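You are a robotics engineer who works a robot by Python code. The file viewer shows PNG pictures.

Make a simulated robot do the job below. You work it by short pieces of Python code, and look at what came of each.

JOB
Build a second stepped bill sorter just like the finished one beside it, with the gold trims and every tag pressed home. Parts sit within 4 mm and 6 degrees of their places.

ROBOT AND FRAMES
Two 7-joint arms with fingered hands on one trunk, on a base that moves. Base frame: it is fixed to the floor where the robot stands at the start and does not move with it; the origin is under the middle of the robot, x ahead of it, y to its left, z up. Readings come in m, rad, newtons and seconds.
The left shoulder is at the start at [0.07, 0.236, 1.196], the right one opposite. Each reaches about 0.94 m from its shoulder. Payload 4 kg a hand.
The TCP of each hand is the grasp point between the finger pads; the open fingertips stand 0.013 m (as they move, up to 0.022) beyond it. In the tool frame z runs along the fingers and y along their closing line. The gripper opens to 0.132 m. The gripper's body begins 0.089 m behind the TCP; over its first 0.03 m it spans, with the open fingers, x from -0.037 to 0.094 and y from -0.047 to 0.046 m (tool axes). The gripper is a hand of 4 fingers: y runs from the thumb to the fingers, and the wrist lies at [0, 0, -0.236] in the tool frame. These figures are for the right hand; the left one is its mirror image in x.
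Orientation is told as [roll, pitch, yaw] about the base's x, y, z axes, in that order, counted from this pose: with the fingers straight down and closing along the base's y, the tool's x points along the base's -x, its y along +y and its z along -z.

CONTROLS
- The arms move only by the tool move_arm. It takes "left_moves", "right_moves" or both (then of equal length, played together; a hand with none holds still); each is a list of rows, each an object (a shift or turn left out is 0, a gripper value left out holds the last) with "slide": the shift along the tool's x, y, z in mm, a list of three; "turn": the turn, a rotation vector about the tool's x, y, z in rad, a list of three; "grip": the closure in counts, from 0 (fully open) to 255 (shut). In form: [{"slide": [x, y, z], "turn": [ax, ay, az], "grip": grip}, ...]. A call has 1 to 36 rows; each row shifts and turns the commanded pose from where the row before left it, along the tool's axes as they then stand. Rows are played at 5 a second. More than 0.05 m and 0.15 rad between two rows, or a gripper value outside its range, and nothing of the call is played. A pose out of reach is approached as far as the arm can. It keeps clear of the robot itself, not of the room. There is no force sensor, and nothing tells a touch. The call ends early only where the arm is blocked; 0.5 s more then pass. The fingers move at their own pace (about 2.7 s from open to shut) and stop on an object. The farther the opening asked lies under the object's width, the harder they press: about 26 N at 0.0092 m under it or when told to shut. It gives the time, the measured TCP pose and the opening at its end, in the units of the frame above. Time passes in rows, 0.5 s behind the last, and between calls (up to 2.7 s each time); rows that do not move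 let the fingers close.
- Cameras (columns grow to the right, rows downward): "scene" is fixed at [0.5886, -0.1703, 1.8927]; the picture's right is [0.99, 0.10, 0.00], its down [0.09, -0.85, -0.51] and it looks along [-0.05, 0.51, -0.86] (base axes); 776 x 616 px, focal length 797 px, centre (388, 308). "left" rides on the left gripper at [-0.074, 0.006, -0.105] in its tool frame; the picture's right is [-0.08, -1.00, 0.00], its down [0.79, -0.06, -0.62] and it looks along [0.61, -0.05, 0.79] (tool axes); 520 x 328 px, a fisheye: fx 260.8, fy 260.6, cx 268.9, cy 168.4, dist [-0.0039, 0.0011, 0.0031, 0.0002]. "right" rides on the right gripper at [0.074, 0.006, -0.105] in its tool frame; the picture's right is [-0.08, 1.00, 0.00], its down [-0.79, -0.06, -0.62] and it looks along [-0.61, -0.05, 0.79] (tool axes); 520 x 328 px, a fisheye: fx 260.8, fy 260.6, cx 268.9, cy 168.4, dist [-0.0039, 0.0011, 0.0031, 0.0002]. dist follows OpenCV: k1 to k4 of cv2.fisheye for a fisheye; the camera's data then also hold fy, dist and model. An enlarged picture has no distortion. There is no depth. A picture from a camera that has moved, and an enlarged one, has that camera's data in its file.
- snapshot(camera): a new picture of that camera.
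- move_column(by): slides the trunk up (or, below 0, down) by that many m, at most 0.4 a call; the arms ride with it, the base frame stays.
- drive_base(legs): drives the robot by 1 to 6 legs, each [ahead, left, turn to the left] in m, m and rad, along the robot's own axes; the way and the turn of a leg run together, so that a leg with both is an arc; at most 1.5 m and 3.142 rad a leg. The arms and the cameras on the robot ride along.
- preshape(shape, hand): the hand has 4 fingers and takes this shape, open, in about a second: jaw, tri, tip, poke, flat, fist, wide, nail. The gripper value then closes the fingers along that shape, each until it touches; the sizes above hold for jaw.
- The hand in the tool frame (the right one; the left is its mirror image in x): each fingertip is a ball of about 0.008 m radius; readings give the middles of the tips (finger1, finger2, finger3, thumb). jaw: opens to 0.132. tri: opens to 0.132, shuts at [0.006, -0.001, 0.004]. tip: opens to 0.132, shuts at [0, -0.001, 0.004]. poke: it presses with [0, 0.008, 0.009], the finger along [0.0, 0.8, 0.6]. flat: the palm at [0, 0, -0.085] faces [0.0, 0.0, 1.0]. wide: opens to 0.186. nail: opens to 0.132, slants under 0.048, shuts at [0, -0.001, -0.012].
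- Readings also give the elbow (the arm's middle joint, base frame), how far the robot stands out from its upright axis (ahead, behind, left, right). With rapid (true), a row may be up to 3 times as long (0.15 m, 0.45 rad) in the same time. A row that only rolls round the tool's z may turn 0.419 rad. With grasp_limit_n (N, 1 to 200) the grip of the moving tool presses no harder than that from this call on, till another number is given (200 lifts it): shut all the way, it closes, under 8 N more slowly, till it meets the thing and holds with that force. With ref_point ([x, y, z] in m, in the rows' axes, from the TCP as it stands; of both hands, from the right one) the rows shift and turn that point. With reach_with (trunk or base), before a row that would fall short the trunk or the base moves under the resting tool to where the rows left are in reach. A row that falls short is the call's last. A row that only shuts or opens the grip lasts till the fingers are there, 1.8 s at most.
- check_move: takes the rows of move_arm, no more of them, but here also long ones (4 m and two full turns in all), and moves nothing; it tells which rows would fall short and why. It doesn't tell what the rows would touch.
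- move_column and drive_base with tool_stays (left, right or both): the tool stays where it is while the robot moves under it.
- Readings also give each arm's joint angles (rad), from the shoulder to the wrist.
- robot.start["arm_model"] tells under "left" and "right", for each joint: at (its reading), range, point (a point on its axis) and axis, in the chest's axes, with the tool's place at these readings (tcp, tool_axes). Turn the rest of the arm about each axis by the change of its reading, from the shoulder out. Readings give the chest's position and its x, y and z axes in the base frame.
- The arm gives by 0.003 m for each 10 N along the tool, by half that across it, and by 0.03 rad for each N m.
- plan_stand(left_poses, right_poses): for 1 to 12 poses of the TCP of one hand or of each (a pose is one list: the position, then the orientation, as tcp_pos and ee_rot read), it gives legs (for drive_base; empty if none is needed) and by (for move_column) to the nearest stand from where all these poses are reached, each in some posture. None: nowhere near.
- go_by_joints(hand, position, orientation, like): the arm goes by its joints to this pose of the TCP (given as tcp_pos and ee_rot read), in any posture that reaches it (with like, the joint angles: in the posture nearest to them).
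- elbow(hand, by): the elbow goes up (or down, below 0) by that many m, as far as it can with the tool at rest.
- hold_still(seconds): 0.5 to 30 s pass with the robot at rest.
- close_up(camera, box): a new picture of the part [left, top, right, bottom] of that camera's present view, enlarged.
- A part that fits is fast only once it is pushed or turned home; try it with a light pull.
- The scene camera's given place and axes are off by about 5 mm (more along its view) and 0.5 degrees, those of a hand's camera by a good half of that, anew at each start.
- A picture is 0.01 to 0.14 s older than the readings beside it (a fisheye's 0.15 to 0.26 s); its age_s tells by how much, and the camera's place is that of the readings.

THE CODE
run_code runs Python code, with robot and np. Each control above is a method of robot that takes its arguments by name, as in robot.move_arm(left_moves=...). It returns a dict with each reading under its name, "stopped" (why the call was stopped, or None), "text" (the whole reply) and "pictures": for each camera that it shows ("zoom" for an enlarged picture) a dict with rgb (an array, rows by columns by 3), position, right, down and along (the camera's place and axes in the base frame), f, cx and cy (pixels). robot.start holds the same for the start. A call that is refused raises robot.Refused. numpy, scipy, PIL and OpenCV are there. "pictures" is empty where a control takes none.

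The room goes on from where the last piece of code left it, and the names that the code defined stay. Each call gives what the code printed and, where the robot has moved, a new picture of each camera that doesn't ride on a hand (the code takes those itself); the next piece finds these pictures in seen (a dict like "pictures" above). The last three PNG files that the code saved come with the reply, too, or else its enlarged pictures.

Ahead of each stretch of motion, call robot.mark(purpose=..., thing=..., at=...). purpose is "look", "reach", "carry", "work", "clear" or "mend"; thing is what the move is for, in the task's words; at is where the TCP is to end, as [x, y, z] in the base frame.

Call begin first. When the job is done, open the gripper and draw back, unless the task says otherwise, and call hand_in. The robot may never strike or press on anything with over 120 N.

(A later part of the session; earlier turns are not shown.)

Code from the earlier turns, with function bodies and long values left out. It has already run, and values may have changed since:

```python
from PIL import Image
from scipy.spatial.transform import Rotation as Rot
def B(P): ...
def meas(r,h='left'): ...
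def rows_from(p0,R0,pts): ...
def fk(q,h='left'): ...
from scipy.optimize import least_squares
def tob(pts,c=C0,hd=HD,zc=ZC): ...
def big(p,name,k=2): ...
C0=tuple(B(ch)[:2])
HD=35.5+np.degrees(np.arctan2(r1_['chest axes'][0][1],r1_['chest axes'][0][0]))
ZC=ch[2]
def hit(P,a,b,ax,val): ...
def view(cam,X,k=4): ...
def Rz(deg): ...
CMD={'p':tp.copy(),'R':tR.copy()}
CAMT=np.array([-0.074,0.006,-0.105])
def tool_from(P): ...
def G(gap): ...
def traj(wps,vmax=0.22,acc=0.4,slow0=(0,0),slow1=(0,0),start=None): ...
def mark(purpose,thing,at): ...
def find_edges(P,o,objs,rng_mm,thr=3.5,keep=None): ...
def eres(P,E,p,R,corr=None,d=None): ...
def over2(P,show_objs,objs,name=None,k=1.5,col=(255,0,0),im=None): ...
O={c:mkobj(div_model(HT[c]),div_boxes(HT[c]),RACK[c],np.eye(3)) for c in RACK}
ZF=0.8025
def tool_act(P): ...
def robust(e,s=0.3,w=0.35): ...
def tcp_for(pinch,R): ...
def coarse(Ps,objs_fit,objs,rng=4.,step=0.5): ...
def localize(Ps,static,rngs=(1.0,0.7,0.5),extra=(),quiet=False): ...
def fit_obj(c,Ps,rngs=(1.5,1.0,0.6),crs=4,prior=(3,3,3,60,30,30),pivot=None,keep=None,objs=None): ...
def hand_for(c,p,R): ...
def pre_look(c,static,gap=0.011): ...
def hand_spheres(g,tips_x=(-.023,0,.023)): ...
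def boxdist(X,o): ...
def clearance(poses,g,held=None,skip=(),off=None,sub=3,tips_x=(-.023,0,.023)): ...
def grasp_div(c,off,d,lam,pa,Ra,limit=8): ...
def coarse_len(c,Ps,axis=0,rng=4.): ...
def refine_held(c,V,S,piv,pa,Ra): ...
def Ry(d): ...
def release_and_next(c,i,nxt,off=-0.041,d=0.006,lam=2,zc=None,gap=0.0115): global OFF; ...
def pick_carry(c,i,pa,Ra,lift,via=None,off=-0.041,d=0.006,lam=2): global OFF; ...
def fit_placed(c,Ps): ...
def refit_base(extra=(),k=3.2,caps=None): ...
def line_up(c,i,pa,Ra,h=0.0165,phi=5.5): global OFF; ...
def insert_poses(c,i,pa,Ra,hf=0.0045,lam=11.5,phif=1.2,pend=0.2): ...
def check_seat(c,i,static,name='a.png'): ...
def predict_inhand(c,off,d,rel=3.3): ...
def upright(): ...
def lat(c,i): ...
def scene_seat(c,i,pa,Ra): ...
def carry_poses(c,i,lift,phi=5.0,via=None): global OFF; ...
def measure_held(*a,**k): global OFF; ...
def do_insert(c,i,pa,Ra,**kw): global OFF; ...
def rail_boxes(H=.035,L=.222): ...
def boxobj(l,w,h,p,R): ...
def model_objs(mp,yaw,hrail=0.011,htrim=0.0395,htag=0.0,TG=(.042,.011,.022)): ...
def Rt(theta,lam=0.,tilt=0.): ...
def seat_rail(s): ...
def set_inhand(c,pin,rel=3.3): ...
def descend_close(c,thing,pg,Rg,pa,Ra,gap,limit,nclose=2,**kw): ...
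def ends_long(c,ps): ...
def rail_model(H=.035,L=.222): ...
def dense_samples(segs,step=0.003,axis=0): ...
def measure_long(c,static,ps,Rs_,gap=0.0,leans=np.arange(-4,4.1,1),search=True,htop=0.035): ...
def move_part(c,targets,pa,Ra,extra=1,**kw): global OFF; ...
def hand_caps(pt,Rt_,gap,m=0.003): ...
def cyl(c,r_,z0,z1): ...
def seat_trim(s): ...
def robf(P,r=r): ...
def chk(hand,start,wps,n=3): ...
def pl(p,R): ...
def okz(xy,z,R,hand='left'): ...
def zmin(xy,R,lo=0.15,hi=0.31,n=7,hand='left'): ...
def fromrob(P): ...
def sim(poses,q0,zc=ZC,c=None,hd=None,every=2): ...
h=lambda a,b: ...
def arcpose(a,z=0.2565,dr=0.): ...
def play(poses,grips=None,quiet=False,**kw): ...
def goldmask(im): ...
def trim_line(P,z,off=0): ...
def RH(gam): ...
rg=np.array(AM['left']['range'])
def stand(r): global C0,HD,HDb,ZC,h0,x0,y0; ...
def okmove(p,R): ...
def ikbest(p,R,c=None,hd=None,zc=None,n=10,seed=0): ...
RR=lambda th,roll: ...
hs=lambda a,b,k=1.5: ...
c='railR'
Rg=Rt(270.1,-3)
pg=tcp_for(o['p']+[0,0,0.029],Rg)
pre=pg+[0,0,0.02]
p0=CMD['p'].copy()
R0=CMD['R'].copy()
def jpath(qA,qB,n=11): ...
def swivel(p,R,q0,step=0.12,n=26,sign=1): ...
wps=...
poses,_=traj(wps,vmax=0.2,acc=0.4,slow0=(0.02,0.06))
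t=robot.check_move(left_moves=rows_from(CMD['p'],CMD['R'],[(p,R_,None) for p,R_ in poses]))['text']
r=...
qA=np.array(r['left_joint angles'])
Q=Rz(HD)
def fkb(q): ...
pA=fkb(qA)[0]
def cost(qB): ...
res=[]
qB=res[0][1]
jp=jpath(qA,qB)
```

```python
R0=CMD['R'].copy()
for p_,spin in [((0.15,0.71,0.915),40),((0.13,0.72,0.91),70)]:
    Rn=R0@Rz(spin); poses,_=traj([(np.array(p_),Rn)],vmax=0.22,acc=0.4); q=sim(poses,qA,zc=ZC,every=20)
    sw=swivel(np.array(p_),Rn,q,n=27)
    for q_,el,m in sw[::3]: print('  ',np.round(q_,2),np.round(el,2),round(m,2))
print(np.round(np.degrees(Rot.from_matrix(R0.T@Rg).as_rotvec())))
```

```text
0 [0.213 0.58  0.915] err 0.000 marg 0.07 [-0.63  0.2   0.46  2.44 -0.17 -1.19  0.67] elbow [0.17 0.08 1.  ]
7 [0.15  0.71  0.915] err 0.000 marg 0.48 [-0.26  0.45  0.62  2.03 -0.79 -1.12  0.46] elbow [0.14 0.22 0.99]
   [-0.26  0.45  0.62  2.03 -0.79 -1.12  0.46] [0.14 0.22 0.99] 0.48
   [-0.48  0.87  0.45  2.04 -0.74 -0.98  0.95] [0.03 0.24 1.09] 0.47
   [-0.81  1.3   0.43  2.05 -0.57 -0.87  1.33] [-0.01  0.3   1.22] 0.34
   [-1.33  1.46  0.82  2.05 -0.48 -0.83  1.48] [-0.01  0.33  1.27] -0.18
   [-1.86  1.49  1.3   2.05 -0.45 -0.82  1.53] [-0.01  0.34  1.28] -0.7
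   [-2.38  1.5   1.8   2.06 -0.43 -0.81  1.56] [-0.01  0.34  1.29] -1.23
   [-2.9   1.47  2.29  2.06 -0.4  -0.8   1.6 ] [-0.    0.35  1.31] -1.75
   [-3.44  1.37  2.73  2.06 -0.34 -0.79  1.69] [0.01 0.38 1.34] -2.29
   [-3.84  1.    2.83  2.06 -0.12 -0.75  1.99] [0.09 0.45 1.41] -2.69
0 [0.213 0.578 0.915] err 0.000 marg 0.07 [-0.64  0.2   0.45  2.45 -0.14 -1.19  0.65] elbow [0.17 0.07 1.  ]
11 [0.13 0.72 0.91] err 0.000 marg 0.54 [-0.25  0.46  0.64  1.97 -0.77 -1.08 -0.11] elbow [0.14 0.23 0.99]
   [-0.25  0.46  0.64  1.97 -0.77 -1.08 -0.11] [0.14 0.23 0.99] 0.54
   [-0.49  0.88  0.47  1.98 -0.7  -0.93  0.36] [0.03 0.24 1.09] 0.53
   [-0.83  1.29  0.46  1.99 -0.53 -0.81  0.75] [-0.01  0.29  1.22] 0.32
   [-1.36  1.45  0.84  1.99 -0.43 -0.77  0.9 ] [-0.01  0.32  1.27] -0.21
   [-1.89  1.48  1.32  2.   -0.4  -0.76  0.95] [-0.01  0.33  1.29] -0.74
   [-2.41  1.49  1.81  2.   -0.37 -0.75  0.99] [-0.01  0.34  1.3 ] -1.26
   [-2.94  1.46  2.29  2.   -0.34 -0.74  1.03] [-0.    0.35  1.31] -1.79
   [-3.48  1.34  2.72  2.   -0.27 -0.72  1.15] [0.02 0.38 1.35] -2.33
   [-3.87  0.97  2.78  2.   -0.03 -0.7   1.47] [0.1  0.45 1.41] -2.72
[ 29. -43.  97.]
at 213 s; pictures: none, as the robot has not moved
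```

```python
for p_,spin in [((0.22,0.71,0.915),70),((0.19,0.735,0.91),75)]:
    Rn=Rz(-4)@R0@Rz(spin); poses,_=traj([(np.array(p_),Rn)],vmax=0.22,acc=0.4); q=sim(poses,qA,zc=ZC,every=20)
    sw=swivel(np.array(p_),Rn,q,n=27)
    for q_,el,m in sw[::3]: print('  ',np.round(q_,2),np.round(el,2),round(m,2))
```

```text
0 [0.215 0.577 0.915] err 0.000 marg 0.07 [-0.64  0.2   0.43  2.45 -0.1  -1.19  0.62] elbow [0.17 0.07 1.  ]
12 [0.22  0.71  0.915] err 0.000 marg 0.42 [-0.27  0.56  0.4   2.1  -0.73 -1.16  0.08] elbow [0.11 0.24 1.01]
   [-0.27  0.56  0.4   2.1  -0.73 -1.16  0.08] [0.11 0.24 1.01] 0.42
   [-0.36  1.    0.2   2.09 -0.74 -1.05  0.59] [0.03 0.29 1.11] 0.42
   [-0.28  1.4  -0.14  2.1  -0.62 -0.95  0.96] [0.   0.35 1.22] 0.41
   [ 0.17  1.51 -0.66  2.1  -0.58 -0.92  1.05] [0.01 0.37 1.26] 0.41
   [ 0.67  1.52 -1.18  2.11 -0.56 -0.92  1.08] [0.01 0.37 1.27] 0.41
   [ 1.17  1.53 -1.69  2.11 -0.55 -0.91  1.1 ] [0.01 0.37 1.27] 0.41
   [ 1.67  1.51 -2.21  2.11 -0.54 -0.91  1.12] [0.01 0.38 1.28] 0.35
   [ 2.15  1.45 -2.74  2.11 -0.51 -0.89  1.18] [0.02 0.39 1.3 ] -0.17
   [ 2.33  1.1  -3.14  2.11 -0.34 -0.84  1.45] [0.08 0.45 1.38] -0.57
0 [0.215 0.578 0.915] err 0.000 marg 0.07 [-0.64  0.2   0.44  2.45 -0.11 -1.19  0.63] elbow [0.17 0.07 1.  ]
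12 [0.19  0.735 0.91 ] err 0.000 marg 0.52 [-0.23  0.57  0.45  1.99 -0.73 -1.09 -0.08] elbow [0.12 0.25 1.01]
   [-0.23  0.57  0.45  1.99 -0.73 -1.09 -0.08] [0.12 0.25 1.01] 0.52
   [-0.36  1.01  0.24  1.99 -0.69 -0.95  0.41] [0.02 0.29 1.12] 0.52
   [-0.36  1.43 -0.07  2.   -0.53 -0.84  0.79] [-0.    0.35  1.23] 0.51
   [ 0.08  1.53 -0.59  2.   -0.49 -0.82  0.88] [0.   0.36 1.26] 0.51
   [ 0.58  1.54 -1.1   2.01 -0.48 -0.82  0.9 ] [0.   0.37 1.27] 0.51
   [ 1.09  1.55 -1.62  2.01 -0.47 -0.81  0.91] [0.01 0.37 1.27] 0.51
   [ 1.59  1.54 -2.13  2.01 -0.46 -0.81  0.92] [0.01 0.37 1.28] 0.43
   [ 2.09  1.51 -2.65  2.01 -0.45 -0.8   0.95] [0.01 0.38 1.29] -0.09
   [ 2.38  1.28 -3.11  2.01 -0.33 -0.76  1.14] [0.04 0.42 1.34] -0.54
at 213 s; pictures: none, as the robot has not moved
```

```python
p_=np.array([0.25,0.705,0.915]); Rn=Rz(-5)@R0@Rz(75)
poses,_=traj([(p_,Rn)],vmax=0.25,acc=0.5); q=sim(poses,qA,zc=ZC,every=20)
sw=swivel(p_,Rn,q,n=24); print([ (np.round(q_[:3],2).tolist(),round(el[2],2)) for q_,el,m in sw[::4]])
print(clearance(poses,0.02))
mark('reach','right dark rail',pg)
r=play(poses); print(B(np.array(r['left_elbow'])))
r=robot.elbow(hand='left',by=0.28); CMD['last']=r; print(r['time'],r['stopped'],meas(r)[0],np.round(r['left_joint angles'],2),B(np.array(r['left_elbow'])))
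```

```text
0 [0.216 0.578 0.915] err 0.000 marg 0.07 [-0.64  0.2   0.43  2.45 -0.09 -1.19  0.6 ] elbow [0.17 0.07 1.  ]
11 [0.25  0.705 0.915] err 0.000 marg 0.39 [ 0.36  1.44 -0.81  2.13 -0.67 -0.99  1.01] elbow [0.01 0.38 1.24]
[([0.36, 1.44, -0.81], np.float64(1.24)), ([-0.19, 1.23, -0.12], np.float64(1.17)), ([-0.27, 0.69, 0.27], np.float64(1.03)), ([-0.21, 0.29, 0.39], np.float64(0.96)), ([-0.12, 0.03, 0.4], np.float64(0.94)), ([0.09, -0.24, 0.51], np.float64(0.95))]
{}
t 215.6 stop None tcp [0.2498 0.7032 0.9162] dev mm [-0.2 -1.8  1.2] rot dev deg [ 0.22 -0.25 -0.15] gap 0.0194 q [-0.28  0.7   0.29  2.14 -0.76 -1.18  0.2 ]
[0.0848 0.2572 1.0331]
218.9 None [0.2514 0.7041 0.9169] [ 1.01  1.48 -1.48  2.15 -0.66 -0.98  1.09] [0.0157 0.3888 1.2597]
at 219 s; pictures: scene
```

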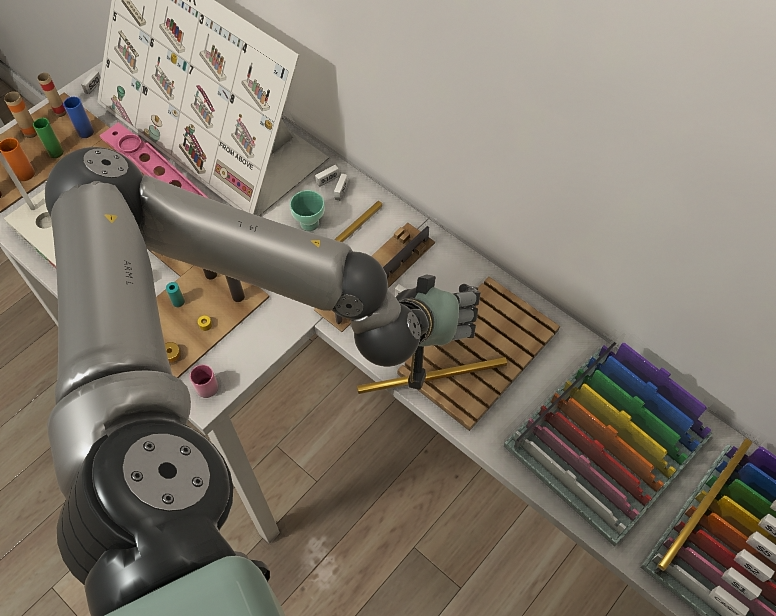

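```python
o=O['trimB']; St=[view('scene',o['p']+o['R']@[s*0.05,0,0],6) for s in (-1,1)]
fit_obj('trimB',St,rngs=(2,1.2,0.8,0.5),crs=0,prior=(4,4,0.05,0.5,0.5,30))
o=O[c]
wps=[(pre+[0.02,-0.003,0.03],Rg,0.03),(pre,Rg)]
poses,_=traj(wps,vmax=0.22,acc=0.4,slow1=(0.01,0.05)); poses+=[poses[-1]]
print(len(poses),clearance(poses,0.016)); q=sim(poses,np.array(r['left_joint angles']),zc=ZC,every=30)
print(robot.check_move(left_moves=rows_from(CMD['p'],CMD['R'],[(p,R_,None) for p,R_ in poses]))['text'][:100])
r=play(poses,[G(0.014)]*len(poses)); pm,Rm=meas(r); OFF=pm-CMD['p']
V=[view('left',X,k) for X,k in [(pm+Rm@[-0.06,0,0.04],1.6),(pm+Rm@[0.04,0,0.03],2.5),(np.array([0.16,0.67,0.81]),3)]]
for P in V: P['caps']=hand_caps(*tool_from(P),0.014,0.001)
pa,Ra=localize(V,['railR','$10','$1','$5','trimA'])
so=[O[k] for k in ('railR','$10','$1','$5','trimA')]
over2(V[0],so,O.values(),'a.png',k=2); over2(St[0],[O['trimB']],O.values(),'b.png',k=1)
```

```text
fit trimB [0.2795 0.6409 0.812 ] rot deg xyz [   0.      0.   -129.59] [(17, 0.18), (26, 0.18)]
12 {}
0 [0.247 0.705 0.914] err 0.000 marg 0.39 [ 0.38  1.45 -0.81  2.12 -0.69 -0.95  1.01] elbow [0.01 0.38 1.24]
11 [0.106 0.726 0.856] err 0.000 marg 0.28 [ 1.44  1.23 -1.83  1.11 -1.19  0.18  0.29] elbow [0.07 0.46 1.27]
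every row is in reach
left fingertips at the last pose, as now bent (base frame): [[0.508, 0.499, 0.
t 222.2 stop None tcp [0.1063 0.7252 0.8589] dev mm [ 0.4 -1.   2.9] rot dev deg [ 0.06 -0.09  0.04] gap 0.015 q [ 1.17  1.26 -1.4   1.11 -1.31  0.04  0.22]
localize q 1.71 d [-1.01  4.36 -1.12  0.07 -0.01  0.54] n 411 med 0.14 act-cmd mm [-0.08  0.61  7.06] deg [ 0.1  -0.04 -0.04]
at 222 s; pictures: scene, a.png, b.png
```

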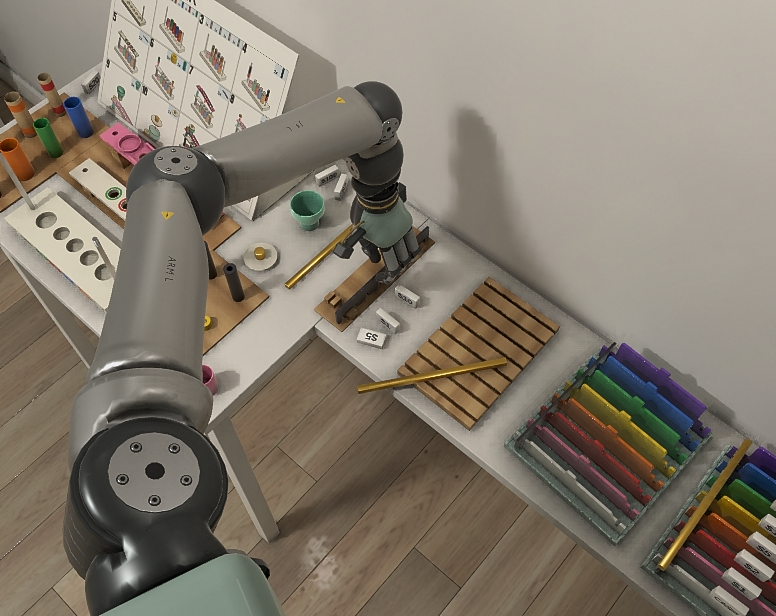

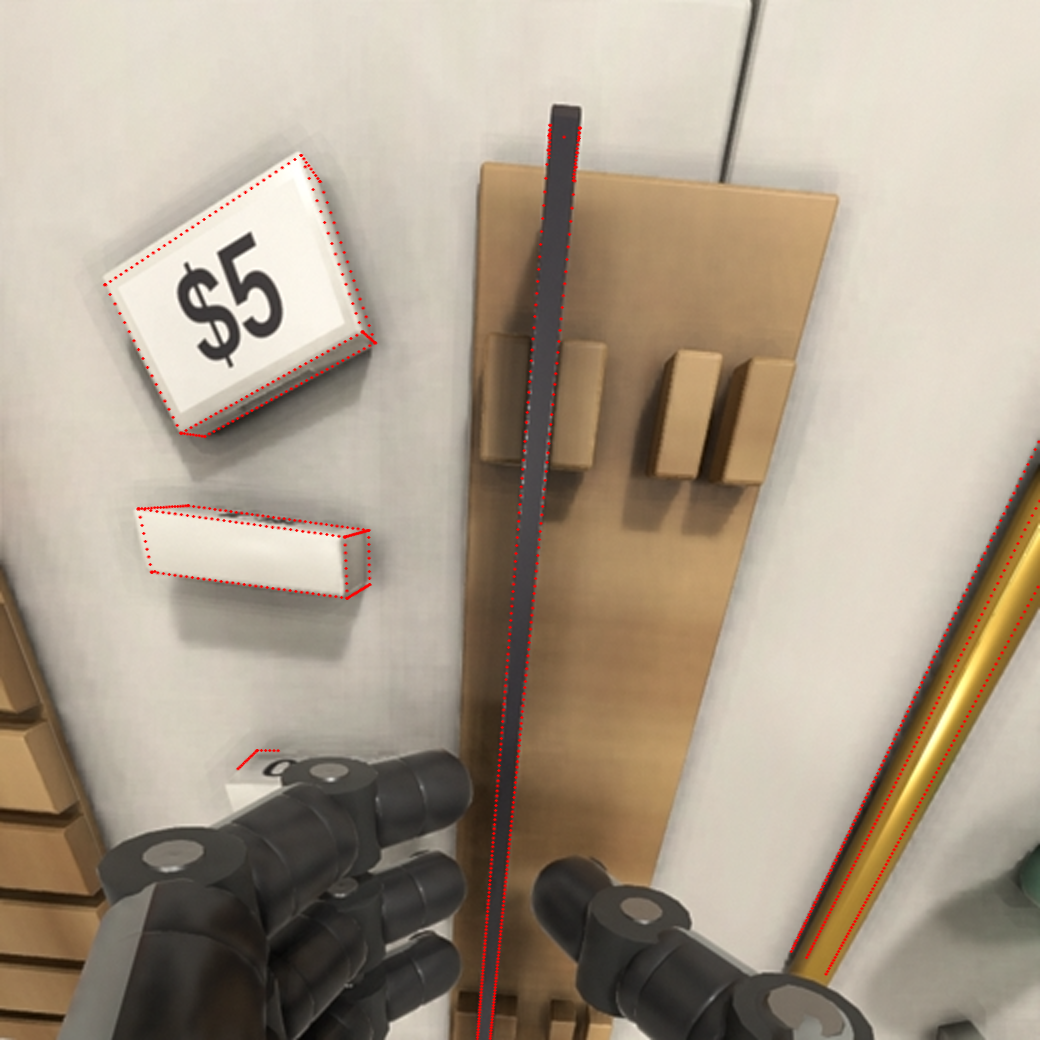

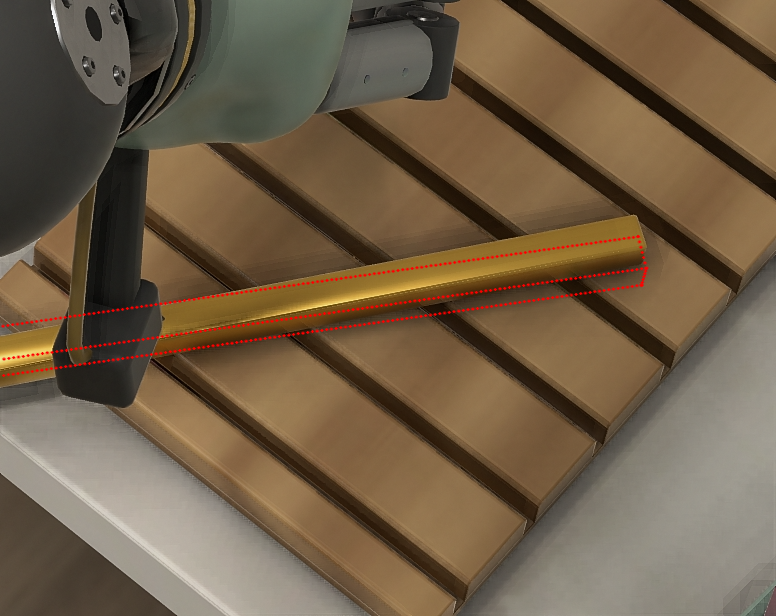

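```python
def loc2(Ps,static,starts=None,rngs=(1.5,1.0,0.7,0.5),quiet=False):
    objs=list(O.values()); Rs=Ps[0]['Rs']; res=[]
    d0=np.r_[Rs.T@(CMD['p']+OFF+CMD['R']@CAMT-Ps[0]['C']),np.zeros(3)]*1e3
    if starts is None:
        for P in Ps: P['d']=d0*1e-3
        t,_=coarse(Ps,[O[c] for c in static],objs,3.); starts=[np.zeros(3),-t*1e3,np.array([0,0,-2.]),np.array([0,0,2.])]
    for s in starts:
        d=d0.copy(); d[:3]+=Rs.T@np.asarray(s,float)
        for rng in rngs:
            for P in Ps: P['d']=d*1e-3
            obs=[(P,c,find_edges(P,O[c],objs,rng)) for P in Ps for c in static]; obs=[o for o in obs if o[2]]
            fn=lambda d: np.r_[np.concatenate([robust(eres(P,E,O[c]['p'],O[c]['R'],None,d*1e-3)) for P,c,E in obs]),d/np.array([2,2,2,1.5,1.5,1.5])]
            d=least_squares(fn,d,max_nfev=8).x
        for P in Ps: P['d']=d*1e-3
        e=np.concatenate([eres(P,E,O[c]['p'],O[c]['R']) for P,c,E in obs]); sc=np.exp(-(e/0.2)**2).sum()
        res.append((sc,d,len(e),np.median(np.abs(e)),(tool_act(Ps[0])[0]-CMD['p'])*1e3))
    res.sort(key=lambda a:-a[0]); d=res[0][1]
    for P in Ps: P['d']=d*1e-3
    p,R=tool_act(Ps[0])
    if not quiet: print('loc',[(int(a[0]),np.round(a[4],1).tolist()) for a in res],'n',res[0][2],'med %.2f'%res[0][3],'deg',np.round(np.degrees(Rot.from_matrix(R@CMD['R'].T).as_rotvec()),2))
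    return p,R
pa,Ra=loc2(V,['railR','$10','$1','$5','trimA'])
over2(V[0],so,O.values(),'a.png',k=2)
o=O['trimB']; e1=hit(St[0],641,231,2,0.8215); e2=hit(St[0],200,314,2,0.8215); d=(e2-e1)/np.linalg.norm(e2-e1); o['p']=e1+d*0.1133-[0,0,0.0095]; o['R']=Rz(np.degrees(np.arctan2(d[1],d[0])))
fit_obj('trimB',St,rngs=(1.2,0.8,0.5),crs=0,prior=(4,4,0.05,0.5,0.5,30)); Image.fromarray(np.hstack([over2(s,[o],O.values(),k=0.8) for s in St])).save('b.png')
```

```text
loc [(230, [-0.1, 0.6, 7.1]), (201, [-0.1, -0.4, 2.7]), (184, [-0.0, -1.0, 3.8]), (174, [-0.0, -1.1, 3.6])] n 413 med 0.14 deg [ 0.1  -0.03 -0.04]
fit trimB [0.2802 0.6422 0.812 ] rot deg xyz [   0.      0.   -126.44] [(44, 0.11), (44, 0.11)]
at 222 s; pictures: a.png, b.png
```

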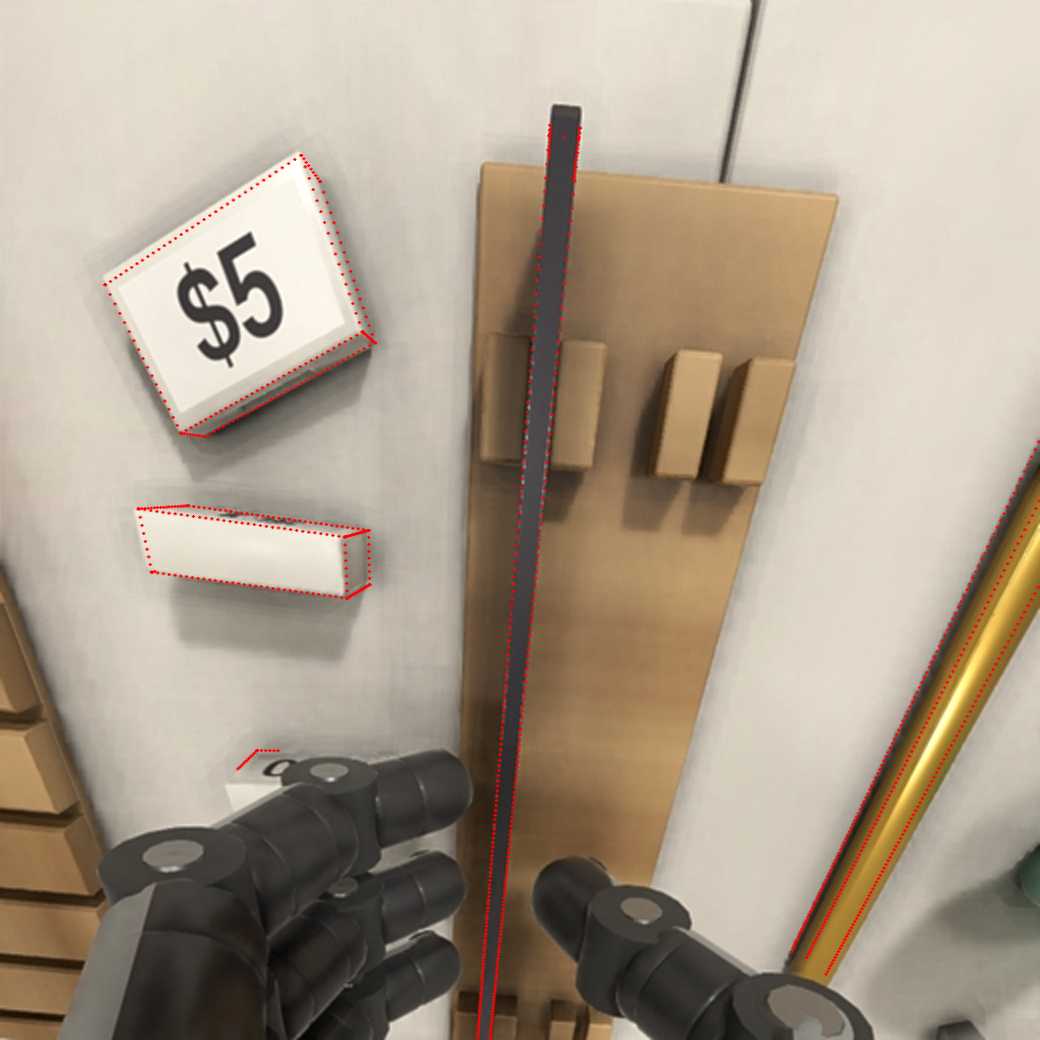

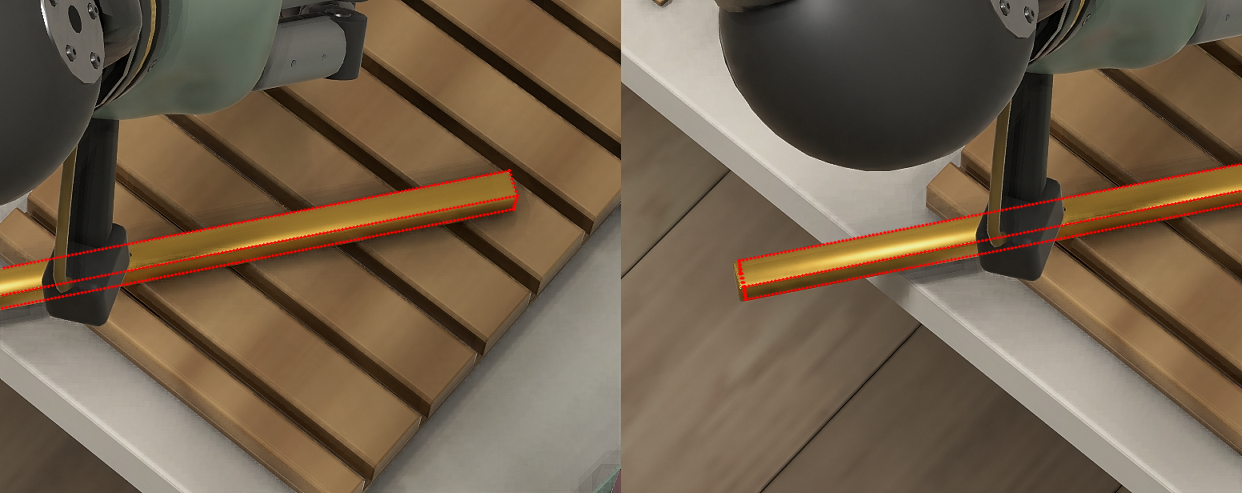

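```python
pa,Ra=loc2(V,['railR','$10','$1','$5','trimA'],starts=[np.zeros(3)],rngs=(1.0,0.7,0.5))
over2(V[0],so,O.values(),'a.png',k=2); over2(V[1],so,O.values(),'b.png',k=2)
```

```text
loc [(173, [-0.0, -1.1, 3.6])] n 325 med 0.15 deg [ 0.1  -0.13 -0.04]
at 222 s; pictures: a.png, b.png
```

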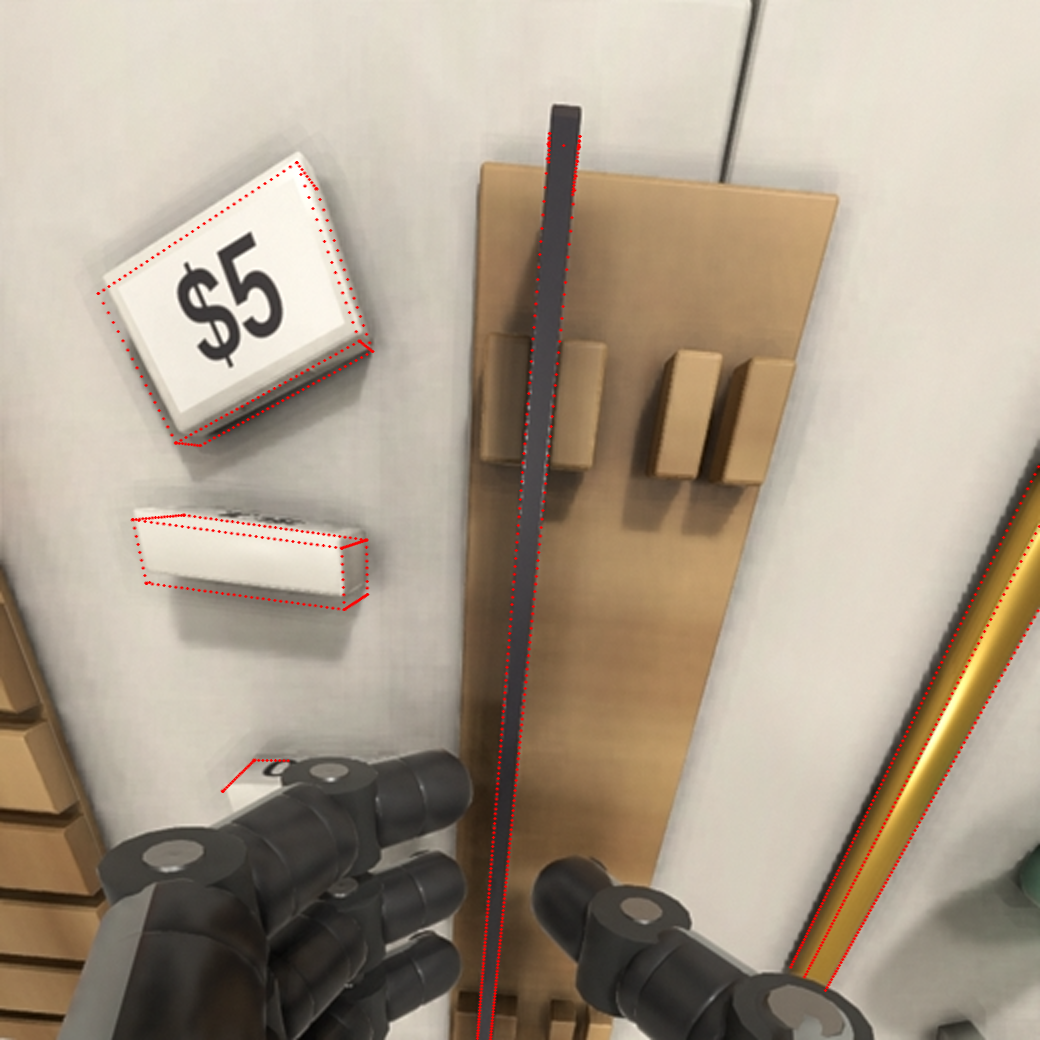

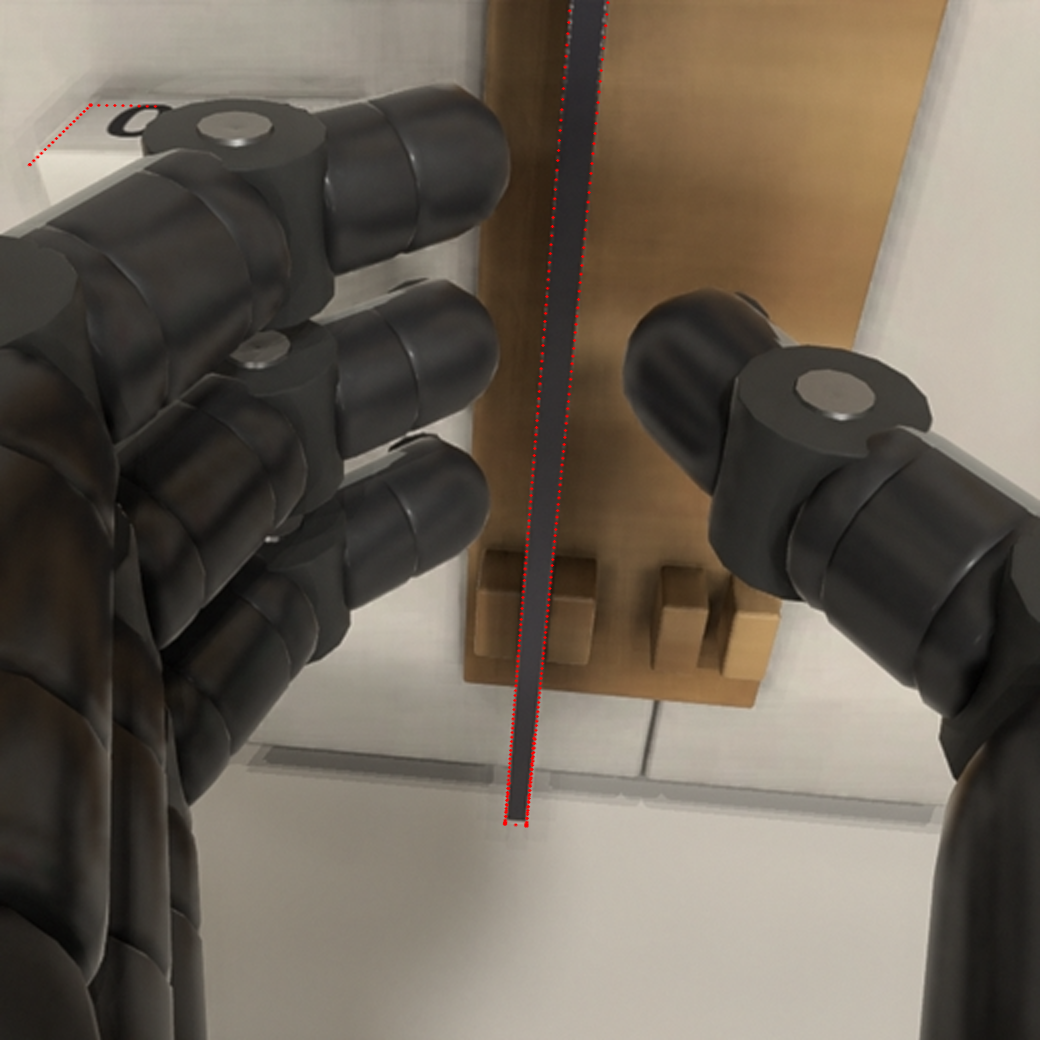

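```python
pa,Ra=loc2(V,['railR','$10','$1','$5','trimA'],starts=[[0,1.5,0],[0,2.5,0],[0,1.5,1.5],[0,2.5,2],[0,3,-1]],rngs=(1.0,0.7,0.5))
over2(V[0],so,O.values(),'a.png',k=2)
f_=hit(V[0],*h(567,106),2,0.8355); b_=hit(V[1],*h(516,820),2,0.8375); print(f_,b_,np.linalg.norm(f_-b_),O['railR']['p'])
print([ (np.round(a,4).tolist(),np.round(b,4).tolist()) for a,b in O['railR']['segs'] if abs(a[0])>0.105 and abs(b[0])>0.105][:8])
```

```text
loc [(200, [-0.0, 0.6, 3.7]), (195, [-0.1, 1.2, 3.2]), (189, [-0.1, 1.3, 3.4]), (186, [-0.1, 1.9, 2.5]), (184, [-0.0, 0.7, 3.9])] n 397 med 0.17 deg [ 0.06 -0.15 -0.04]
[0.1062 0.6143 0.8355] [0.1056 0.8365 0.8375] 0.22211464993137098 [0.1059 0.7263 0.8025]
[([-0.1098, -0.002, 0.035], [-0.111, -0.002, 0.0338]), ([-0.1098, 0.002, 0.035], [-0.111, 0.002, 0.0338]), ([-0.1098, -0.002, 0.035], [-0.1098, 0.002, 0.035]), ([-0.111, -0.002, 0.0338], [-0.111, -0.002, 0.001]), ([-0.111, 0.002, 0.0338], [-0.111, 0.002, 0.001]), ([-0.111, -0.002, 0.0338], [-0.111, 0.002, 0.0338]), ([-0.111, -0.002, 0.001], [-0.111, 0.002, 0.001]), ([0.111, -0.002, 0.001], [0.111, -0.002, 0.0338])]
at 222 s; pictures: a.png
```

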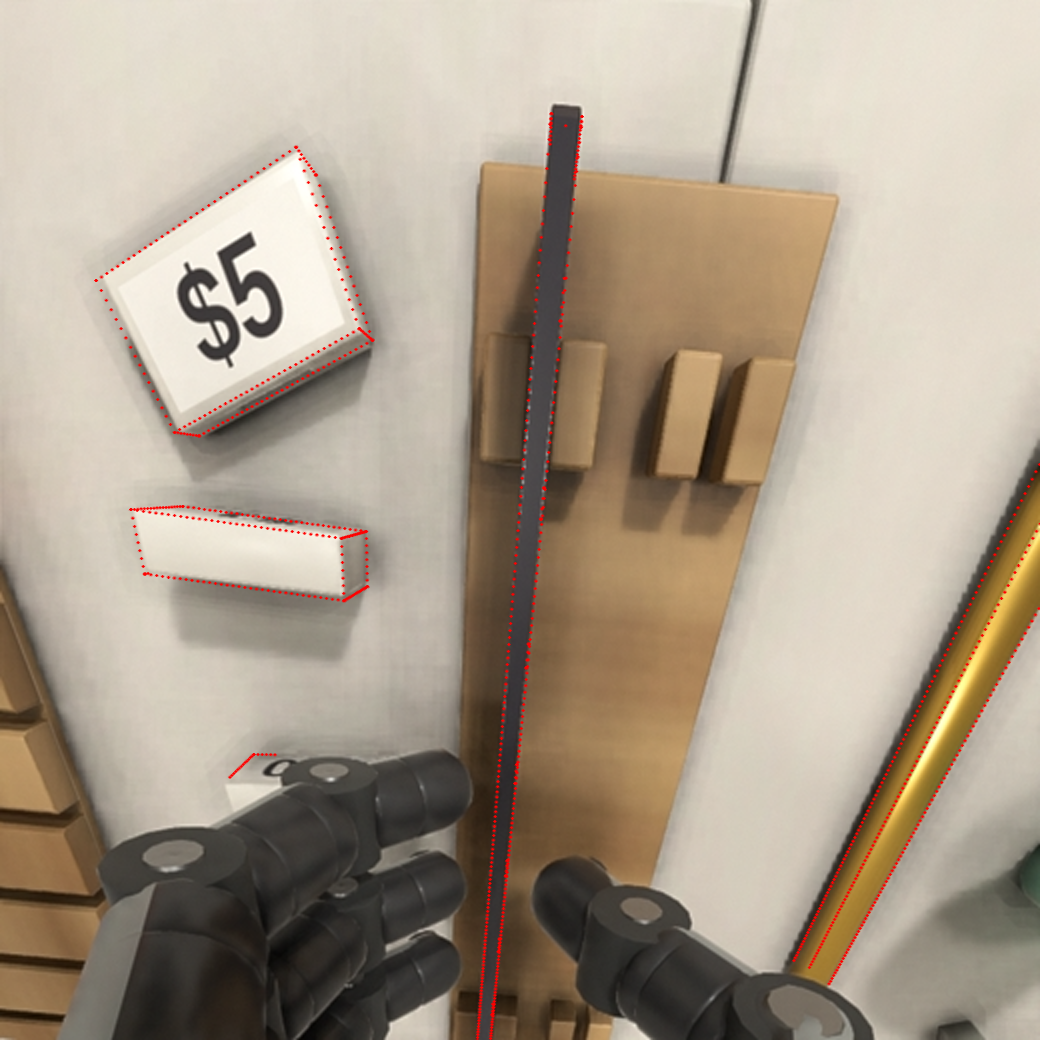

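```python
c='railR'; o=O[c]; o['p']=np.array([0.1059,0.7254,ZF])
pg=tcp_for(o['p']+[0,0,0.029],Rg)
r=descend_close(c,'right dark rail',pg,Rg,pa,Ra,0.014,8,nclose=2); print(r['left_fingertips'])
print([ (np.round(a*1e3,1).tolist(),np.round(b*1e3,1).tolist()) for a,b in O['purple']['boxes']])
print(sorted(set((round(abs(a[0])*1e3,1),round(a[2]*1e3,1)) for a,b in O['purple']['segs'])))
print(sorted(set((round(abs(a[0])*1e3,1),round(a[2]*1e3,1)) for a,b in O['railR']['segs'] if abs(a[0])<0.03)))
big(view('left',CMD['p'],2),'a.png')
```

```text
grasp clearance {}
t 224.9 stop None tcp [0.1055 0.7234 0.8335] dev mm [-0.5 -1.3  1.2] rot dev deg [ 0.12 -0.24 -0.  ] gap 0.0001 q [ 1.12  1.24 -1.41  1.09 -1.25  0.05  0.21]
[[-0.0227, 0.0084, 0.0046], [-0.0002, 0.0076, 0.0047], [0.0237, 0.0077, 0.0049], [0.0001, -0.0099, 0.0033]]
[([-72.0, -2.0, 0.0], [72.0, 2.0, 77.0]), ([-8.0, -2.0, 0.0], [8.0, 2.0, 88.0]), ([-95.0, -2.0, 0.0], [95.0, 2.0, 23.0]), ([-81.5, -2.0, 0.0], [81.5, 2.0, 37.0]), ([86.5, -2.0, 0.0], [95.0, 2.0, 37.0]), ([-95.0, -2.0, 0.0], [-86.5, 2.0, 37.0])]
[(np.float64(8.0), np.float64(78.0)), (np.float64(8.0), np.float64(88.0)), (np.float64(69.0), np.float64(78.0)), (np.float64(72.0), np.float64(37.0)), (np.float64(72.0), np.float64(75.0)), (np.float64(81.5), np.float64(23.0)), (np.float64(81.5), np.float64(37.0)), (np.float64(86.5), np.float64(23.0)), (np.float64(86.5), np.float64(37.0)), (np.float64(95.0), np.float64(0.0)), (np.float64(95.0), np.float64(37.0))]
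[(np.float64(10.3), np.float64(0.0)), (np.float64(11.5), np.float64(1.5)), (np.float64(11.5), np.float64(13.3)), (np.float64(16.5), np.float64(1.5)), (np.float64(16.5), np.float64(13.3)), (np.float64(17.7), np.float64(0.0))]
at 225 s; pictures: scene, a.png
```

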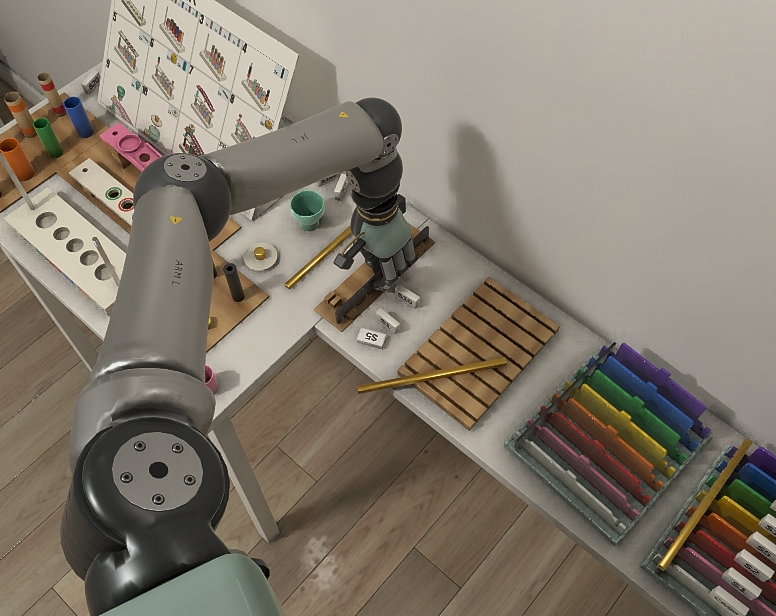

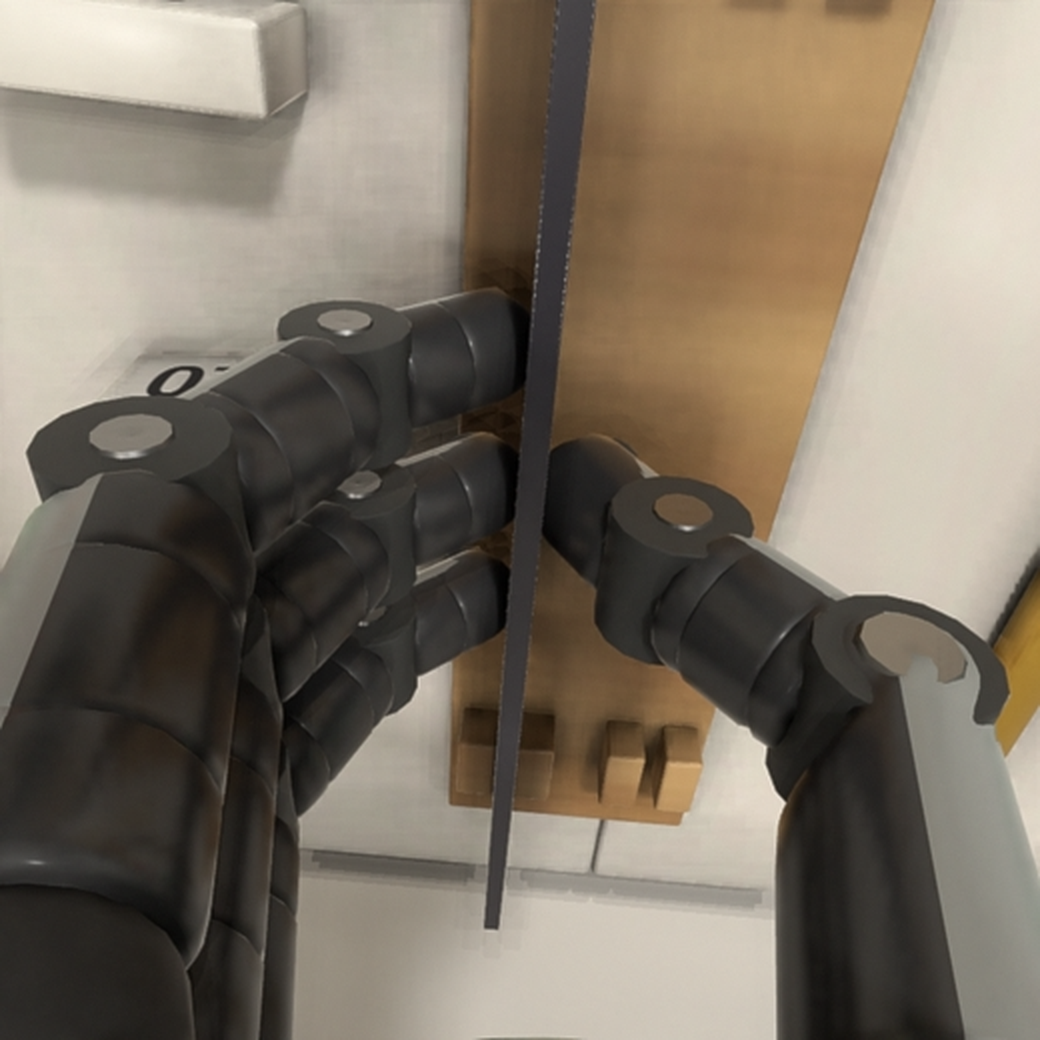

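```python
pm,Rm=meas(r); pa2=pm+[0,0.0012,0.0005]
o['hp']=Rg.T@(o['p']-pa2); o['hp'][1]=-0.0010+0.027*np.sin(np.radians(3))*(-1); o['hR']=Rg.T@o['R']; o['piv']=np.array([0,0,0.027]); print(o['hp'], Rg.T@(o['p']-pa2))
o['hp']=Rg.T@(o['p']-pa2)
ps,Rs_=seat_rail(1); ph,Rh=hand_for(c,ps+[0,0,0.042],Rs_); print(ps,ph)
OFF=np.array([0.0005,0.0,0.001]); pc=ph-OFF; p0=CMD['p'].copy(); R0=CMD['R'].copy()
wps=[(p0+[0,0,0.06],R0,0.03),(np.array([0.42,0.724,0.942]),Rh,0.05),(pc+[0.004,0,0.066],Rh,0.02),(pc+[0.002,0,0.02],Rh,0.01),(pc,Rh)]
poses,_=traj(wps,vmax=0.2,acc=0.3,slow0=(0.012,0.04),slow1=(0.012,0.04)); poses+=[poses[-1]]
print(len(poses),clearance(poses[3:],0.0,held=c))
t=robot.check_move(left_moves=rows_from(CMD['p'],CMD['R'],[(p,R_,None) for p,R_ in poses]))['text']; print(t[:200])
if t.startswith('every'):
    mark('carry','right dark rail',ph); r=play(poses); print(r['left_fingertips'],B(np.array(r['left_elbow'])))
```

```text
[ 0.0008 -0.0024  0.0315] [ 0.0008 -0.0013  0.0315]
[0.6166 0.728  0.8025] [0.6162 0.7273 0.876 ]
22 {'held-pink': np.float64(5.4), 'orange': np.float64(7.5), 'held-orange': np.float64(5.5), 'held-white': np.float64(5.5), 'held-green': np.float64(5.4), 'held-purple': np.float64(5.5), 'held-red': np.float64(5.5), 'held-blue': np.float64(5.5), 'yellow': np.float64(5.6), 'held-yellow': np.float64(5.5)}
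every row is in reach
left fingertips at the last pose, as now bent (base frame): [[0.914, 0.21, 0.872], [0.929, 0.228, 0.872], [0.944, 0.246, 0.872], [0.915, 0.239, 0.872]]
t 229.5 stop None tcp [0.6171 0.7258 0.877 ] dev mm [ 1.5 -1.5  2. ] rot dev deg [-0.02 -0.21  0.03] gap 0.0001 q [ 1.57  0.27 -1.96  1.01 -1.19  0.22  1.09]
[[-0.0227, 0.0084, 0.0046], [-0.0002, 0.0076, 0.0047], [0.0237, 0.0077, 0.0049], [0.0, -0.0084, 0.004]] [0.3804 0.5561 1.2736]
at 230 s; pictures: scene
```

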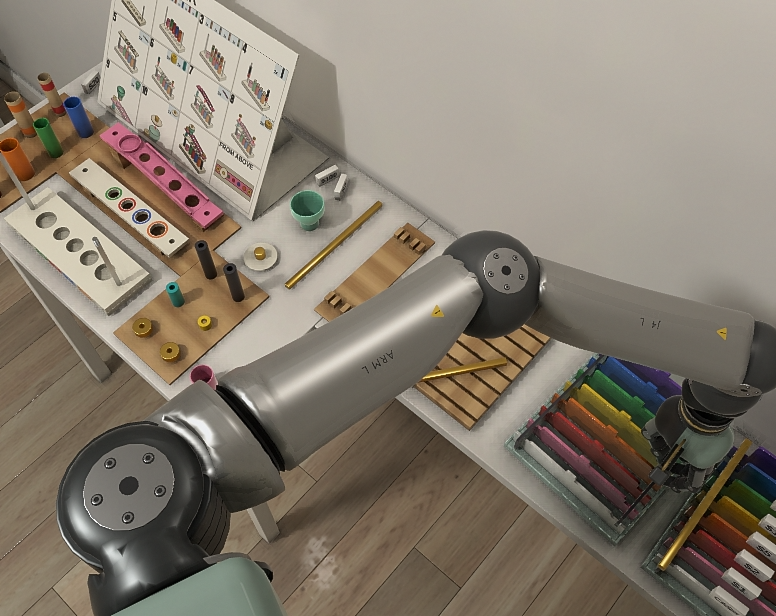

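```python
OFF=np.array([0.001,-0.001,0.0015])
STAT=['white','pink','red','orange','yellow','green','blue','purple','base']
pa,Ra=measure_long(c,STAT,ps,Rs_)
```

```text
localize q 2.13 d [ 0.15  4.44  2.54 -0.66 -0.52  1.21] n 730 med 0.13 act-cmd mm [0.74 3.16 3.63] deg [ 0.07 -0.03 -0.17]
fit railR [0.6165 0.7313 0.8453] rot deg xyz [-0.87 -0.03 86.37] [(81, 0.16), (53, 0.1), (60, 0.16), (162, 0.13), (4, 0.12)]
pinch in part [-0.9 -0.4 28.8] rel rot [0.13 2.15 0.79]
  front [ 0.56  3.31 42.78] back [-1.41  3.3  42.88] lean(top to +u) -0.87
at 230 s; pictures: a.png, b.png
```

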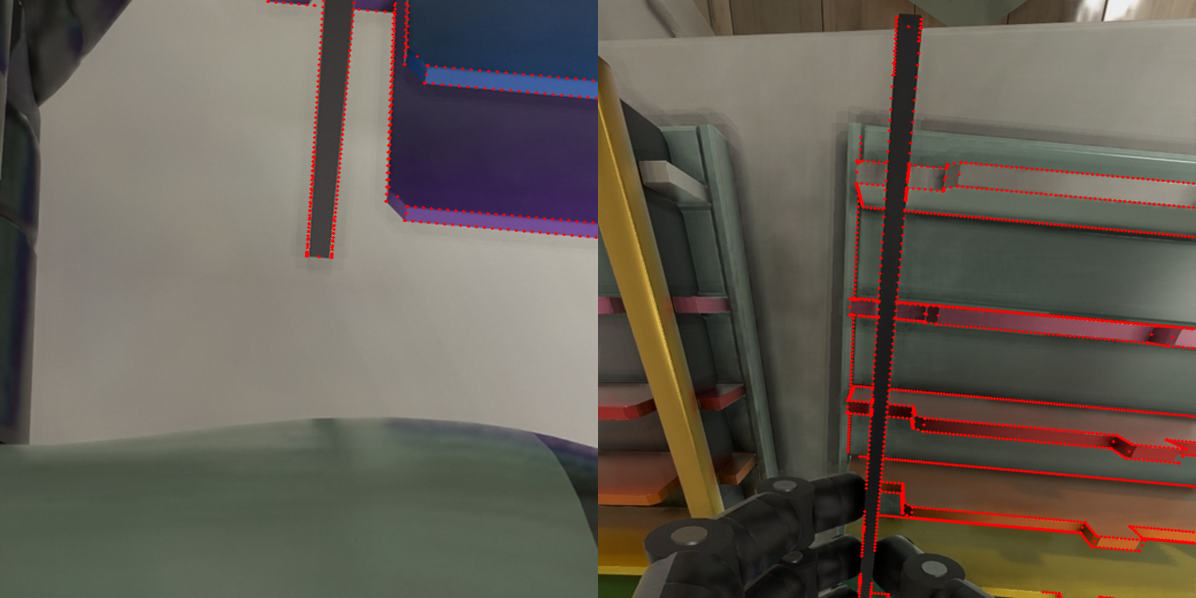

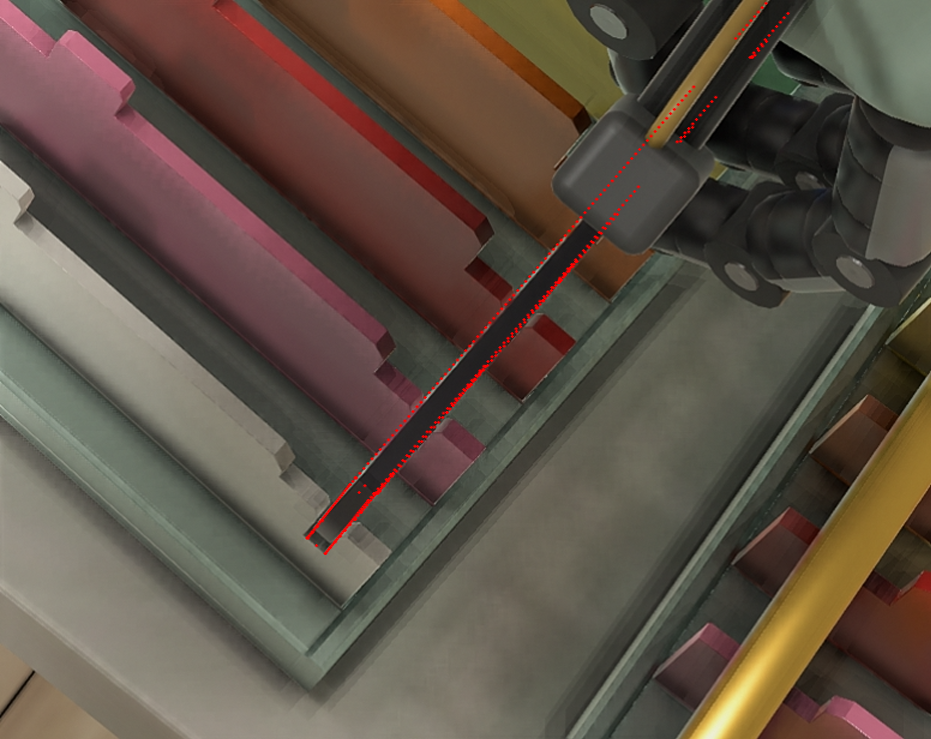

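```python
mark('carry','right dark rail',hand_for(c,ps+[0,0,0.011],Rs_)[0])
r=move_part(c,[(ps+[0,0.001,0.041],Rs_),(ps+[0,0,0.0388],Rs_)],pa,Ra)
pa,Ra=measure_long(c,STAT,ps,Rs_,leans=np.arange(-1,1.1,1))
```

```text
clearance {'orange': np.float64(6.8), 'yellow': np.float64(5.3)}
t 230.4 stop None tcp [0.6166 0.7232 0.8728] dev mm [ 0.2 -0.7  1.8] rot dev deg [ 0.02 -0.28  0.04] gap 0.0001 q [ 1.57  0.26 -1.96  1.   -1.19  0.22  1.08]
localize q 1.90 d [-1.46  4.28  1.56 -0.9  -0.58  0.95] n 674 med 0.11 act-cmd mm [1.73 3.33 3.02] deg [ 0.01 -0.2  -0.08]
fit railR [0.6174 0.7281 0.8435] rot deg xyz [ 0.32  1.77 85.78] [(78, 0.22), (60, 0.15), (52, 0.17), (151, 0.1), (5, 0.09)]
pinch in part [-1.6 -0.5 26. ] rel rot [-1.53  2.79  0.61]
  front [ 0.75  0.2  44.01] back [ 0.79  0.11 37.93] lean(top to +u) 0.31
at 230 s; pictures: scene, a.png, b.png
```

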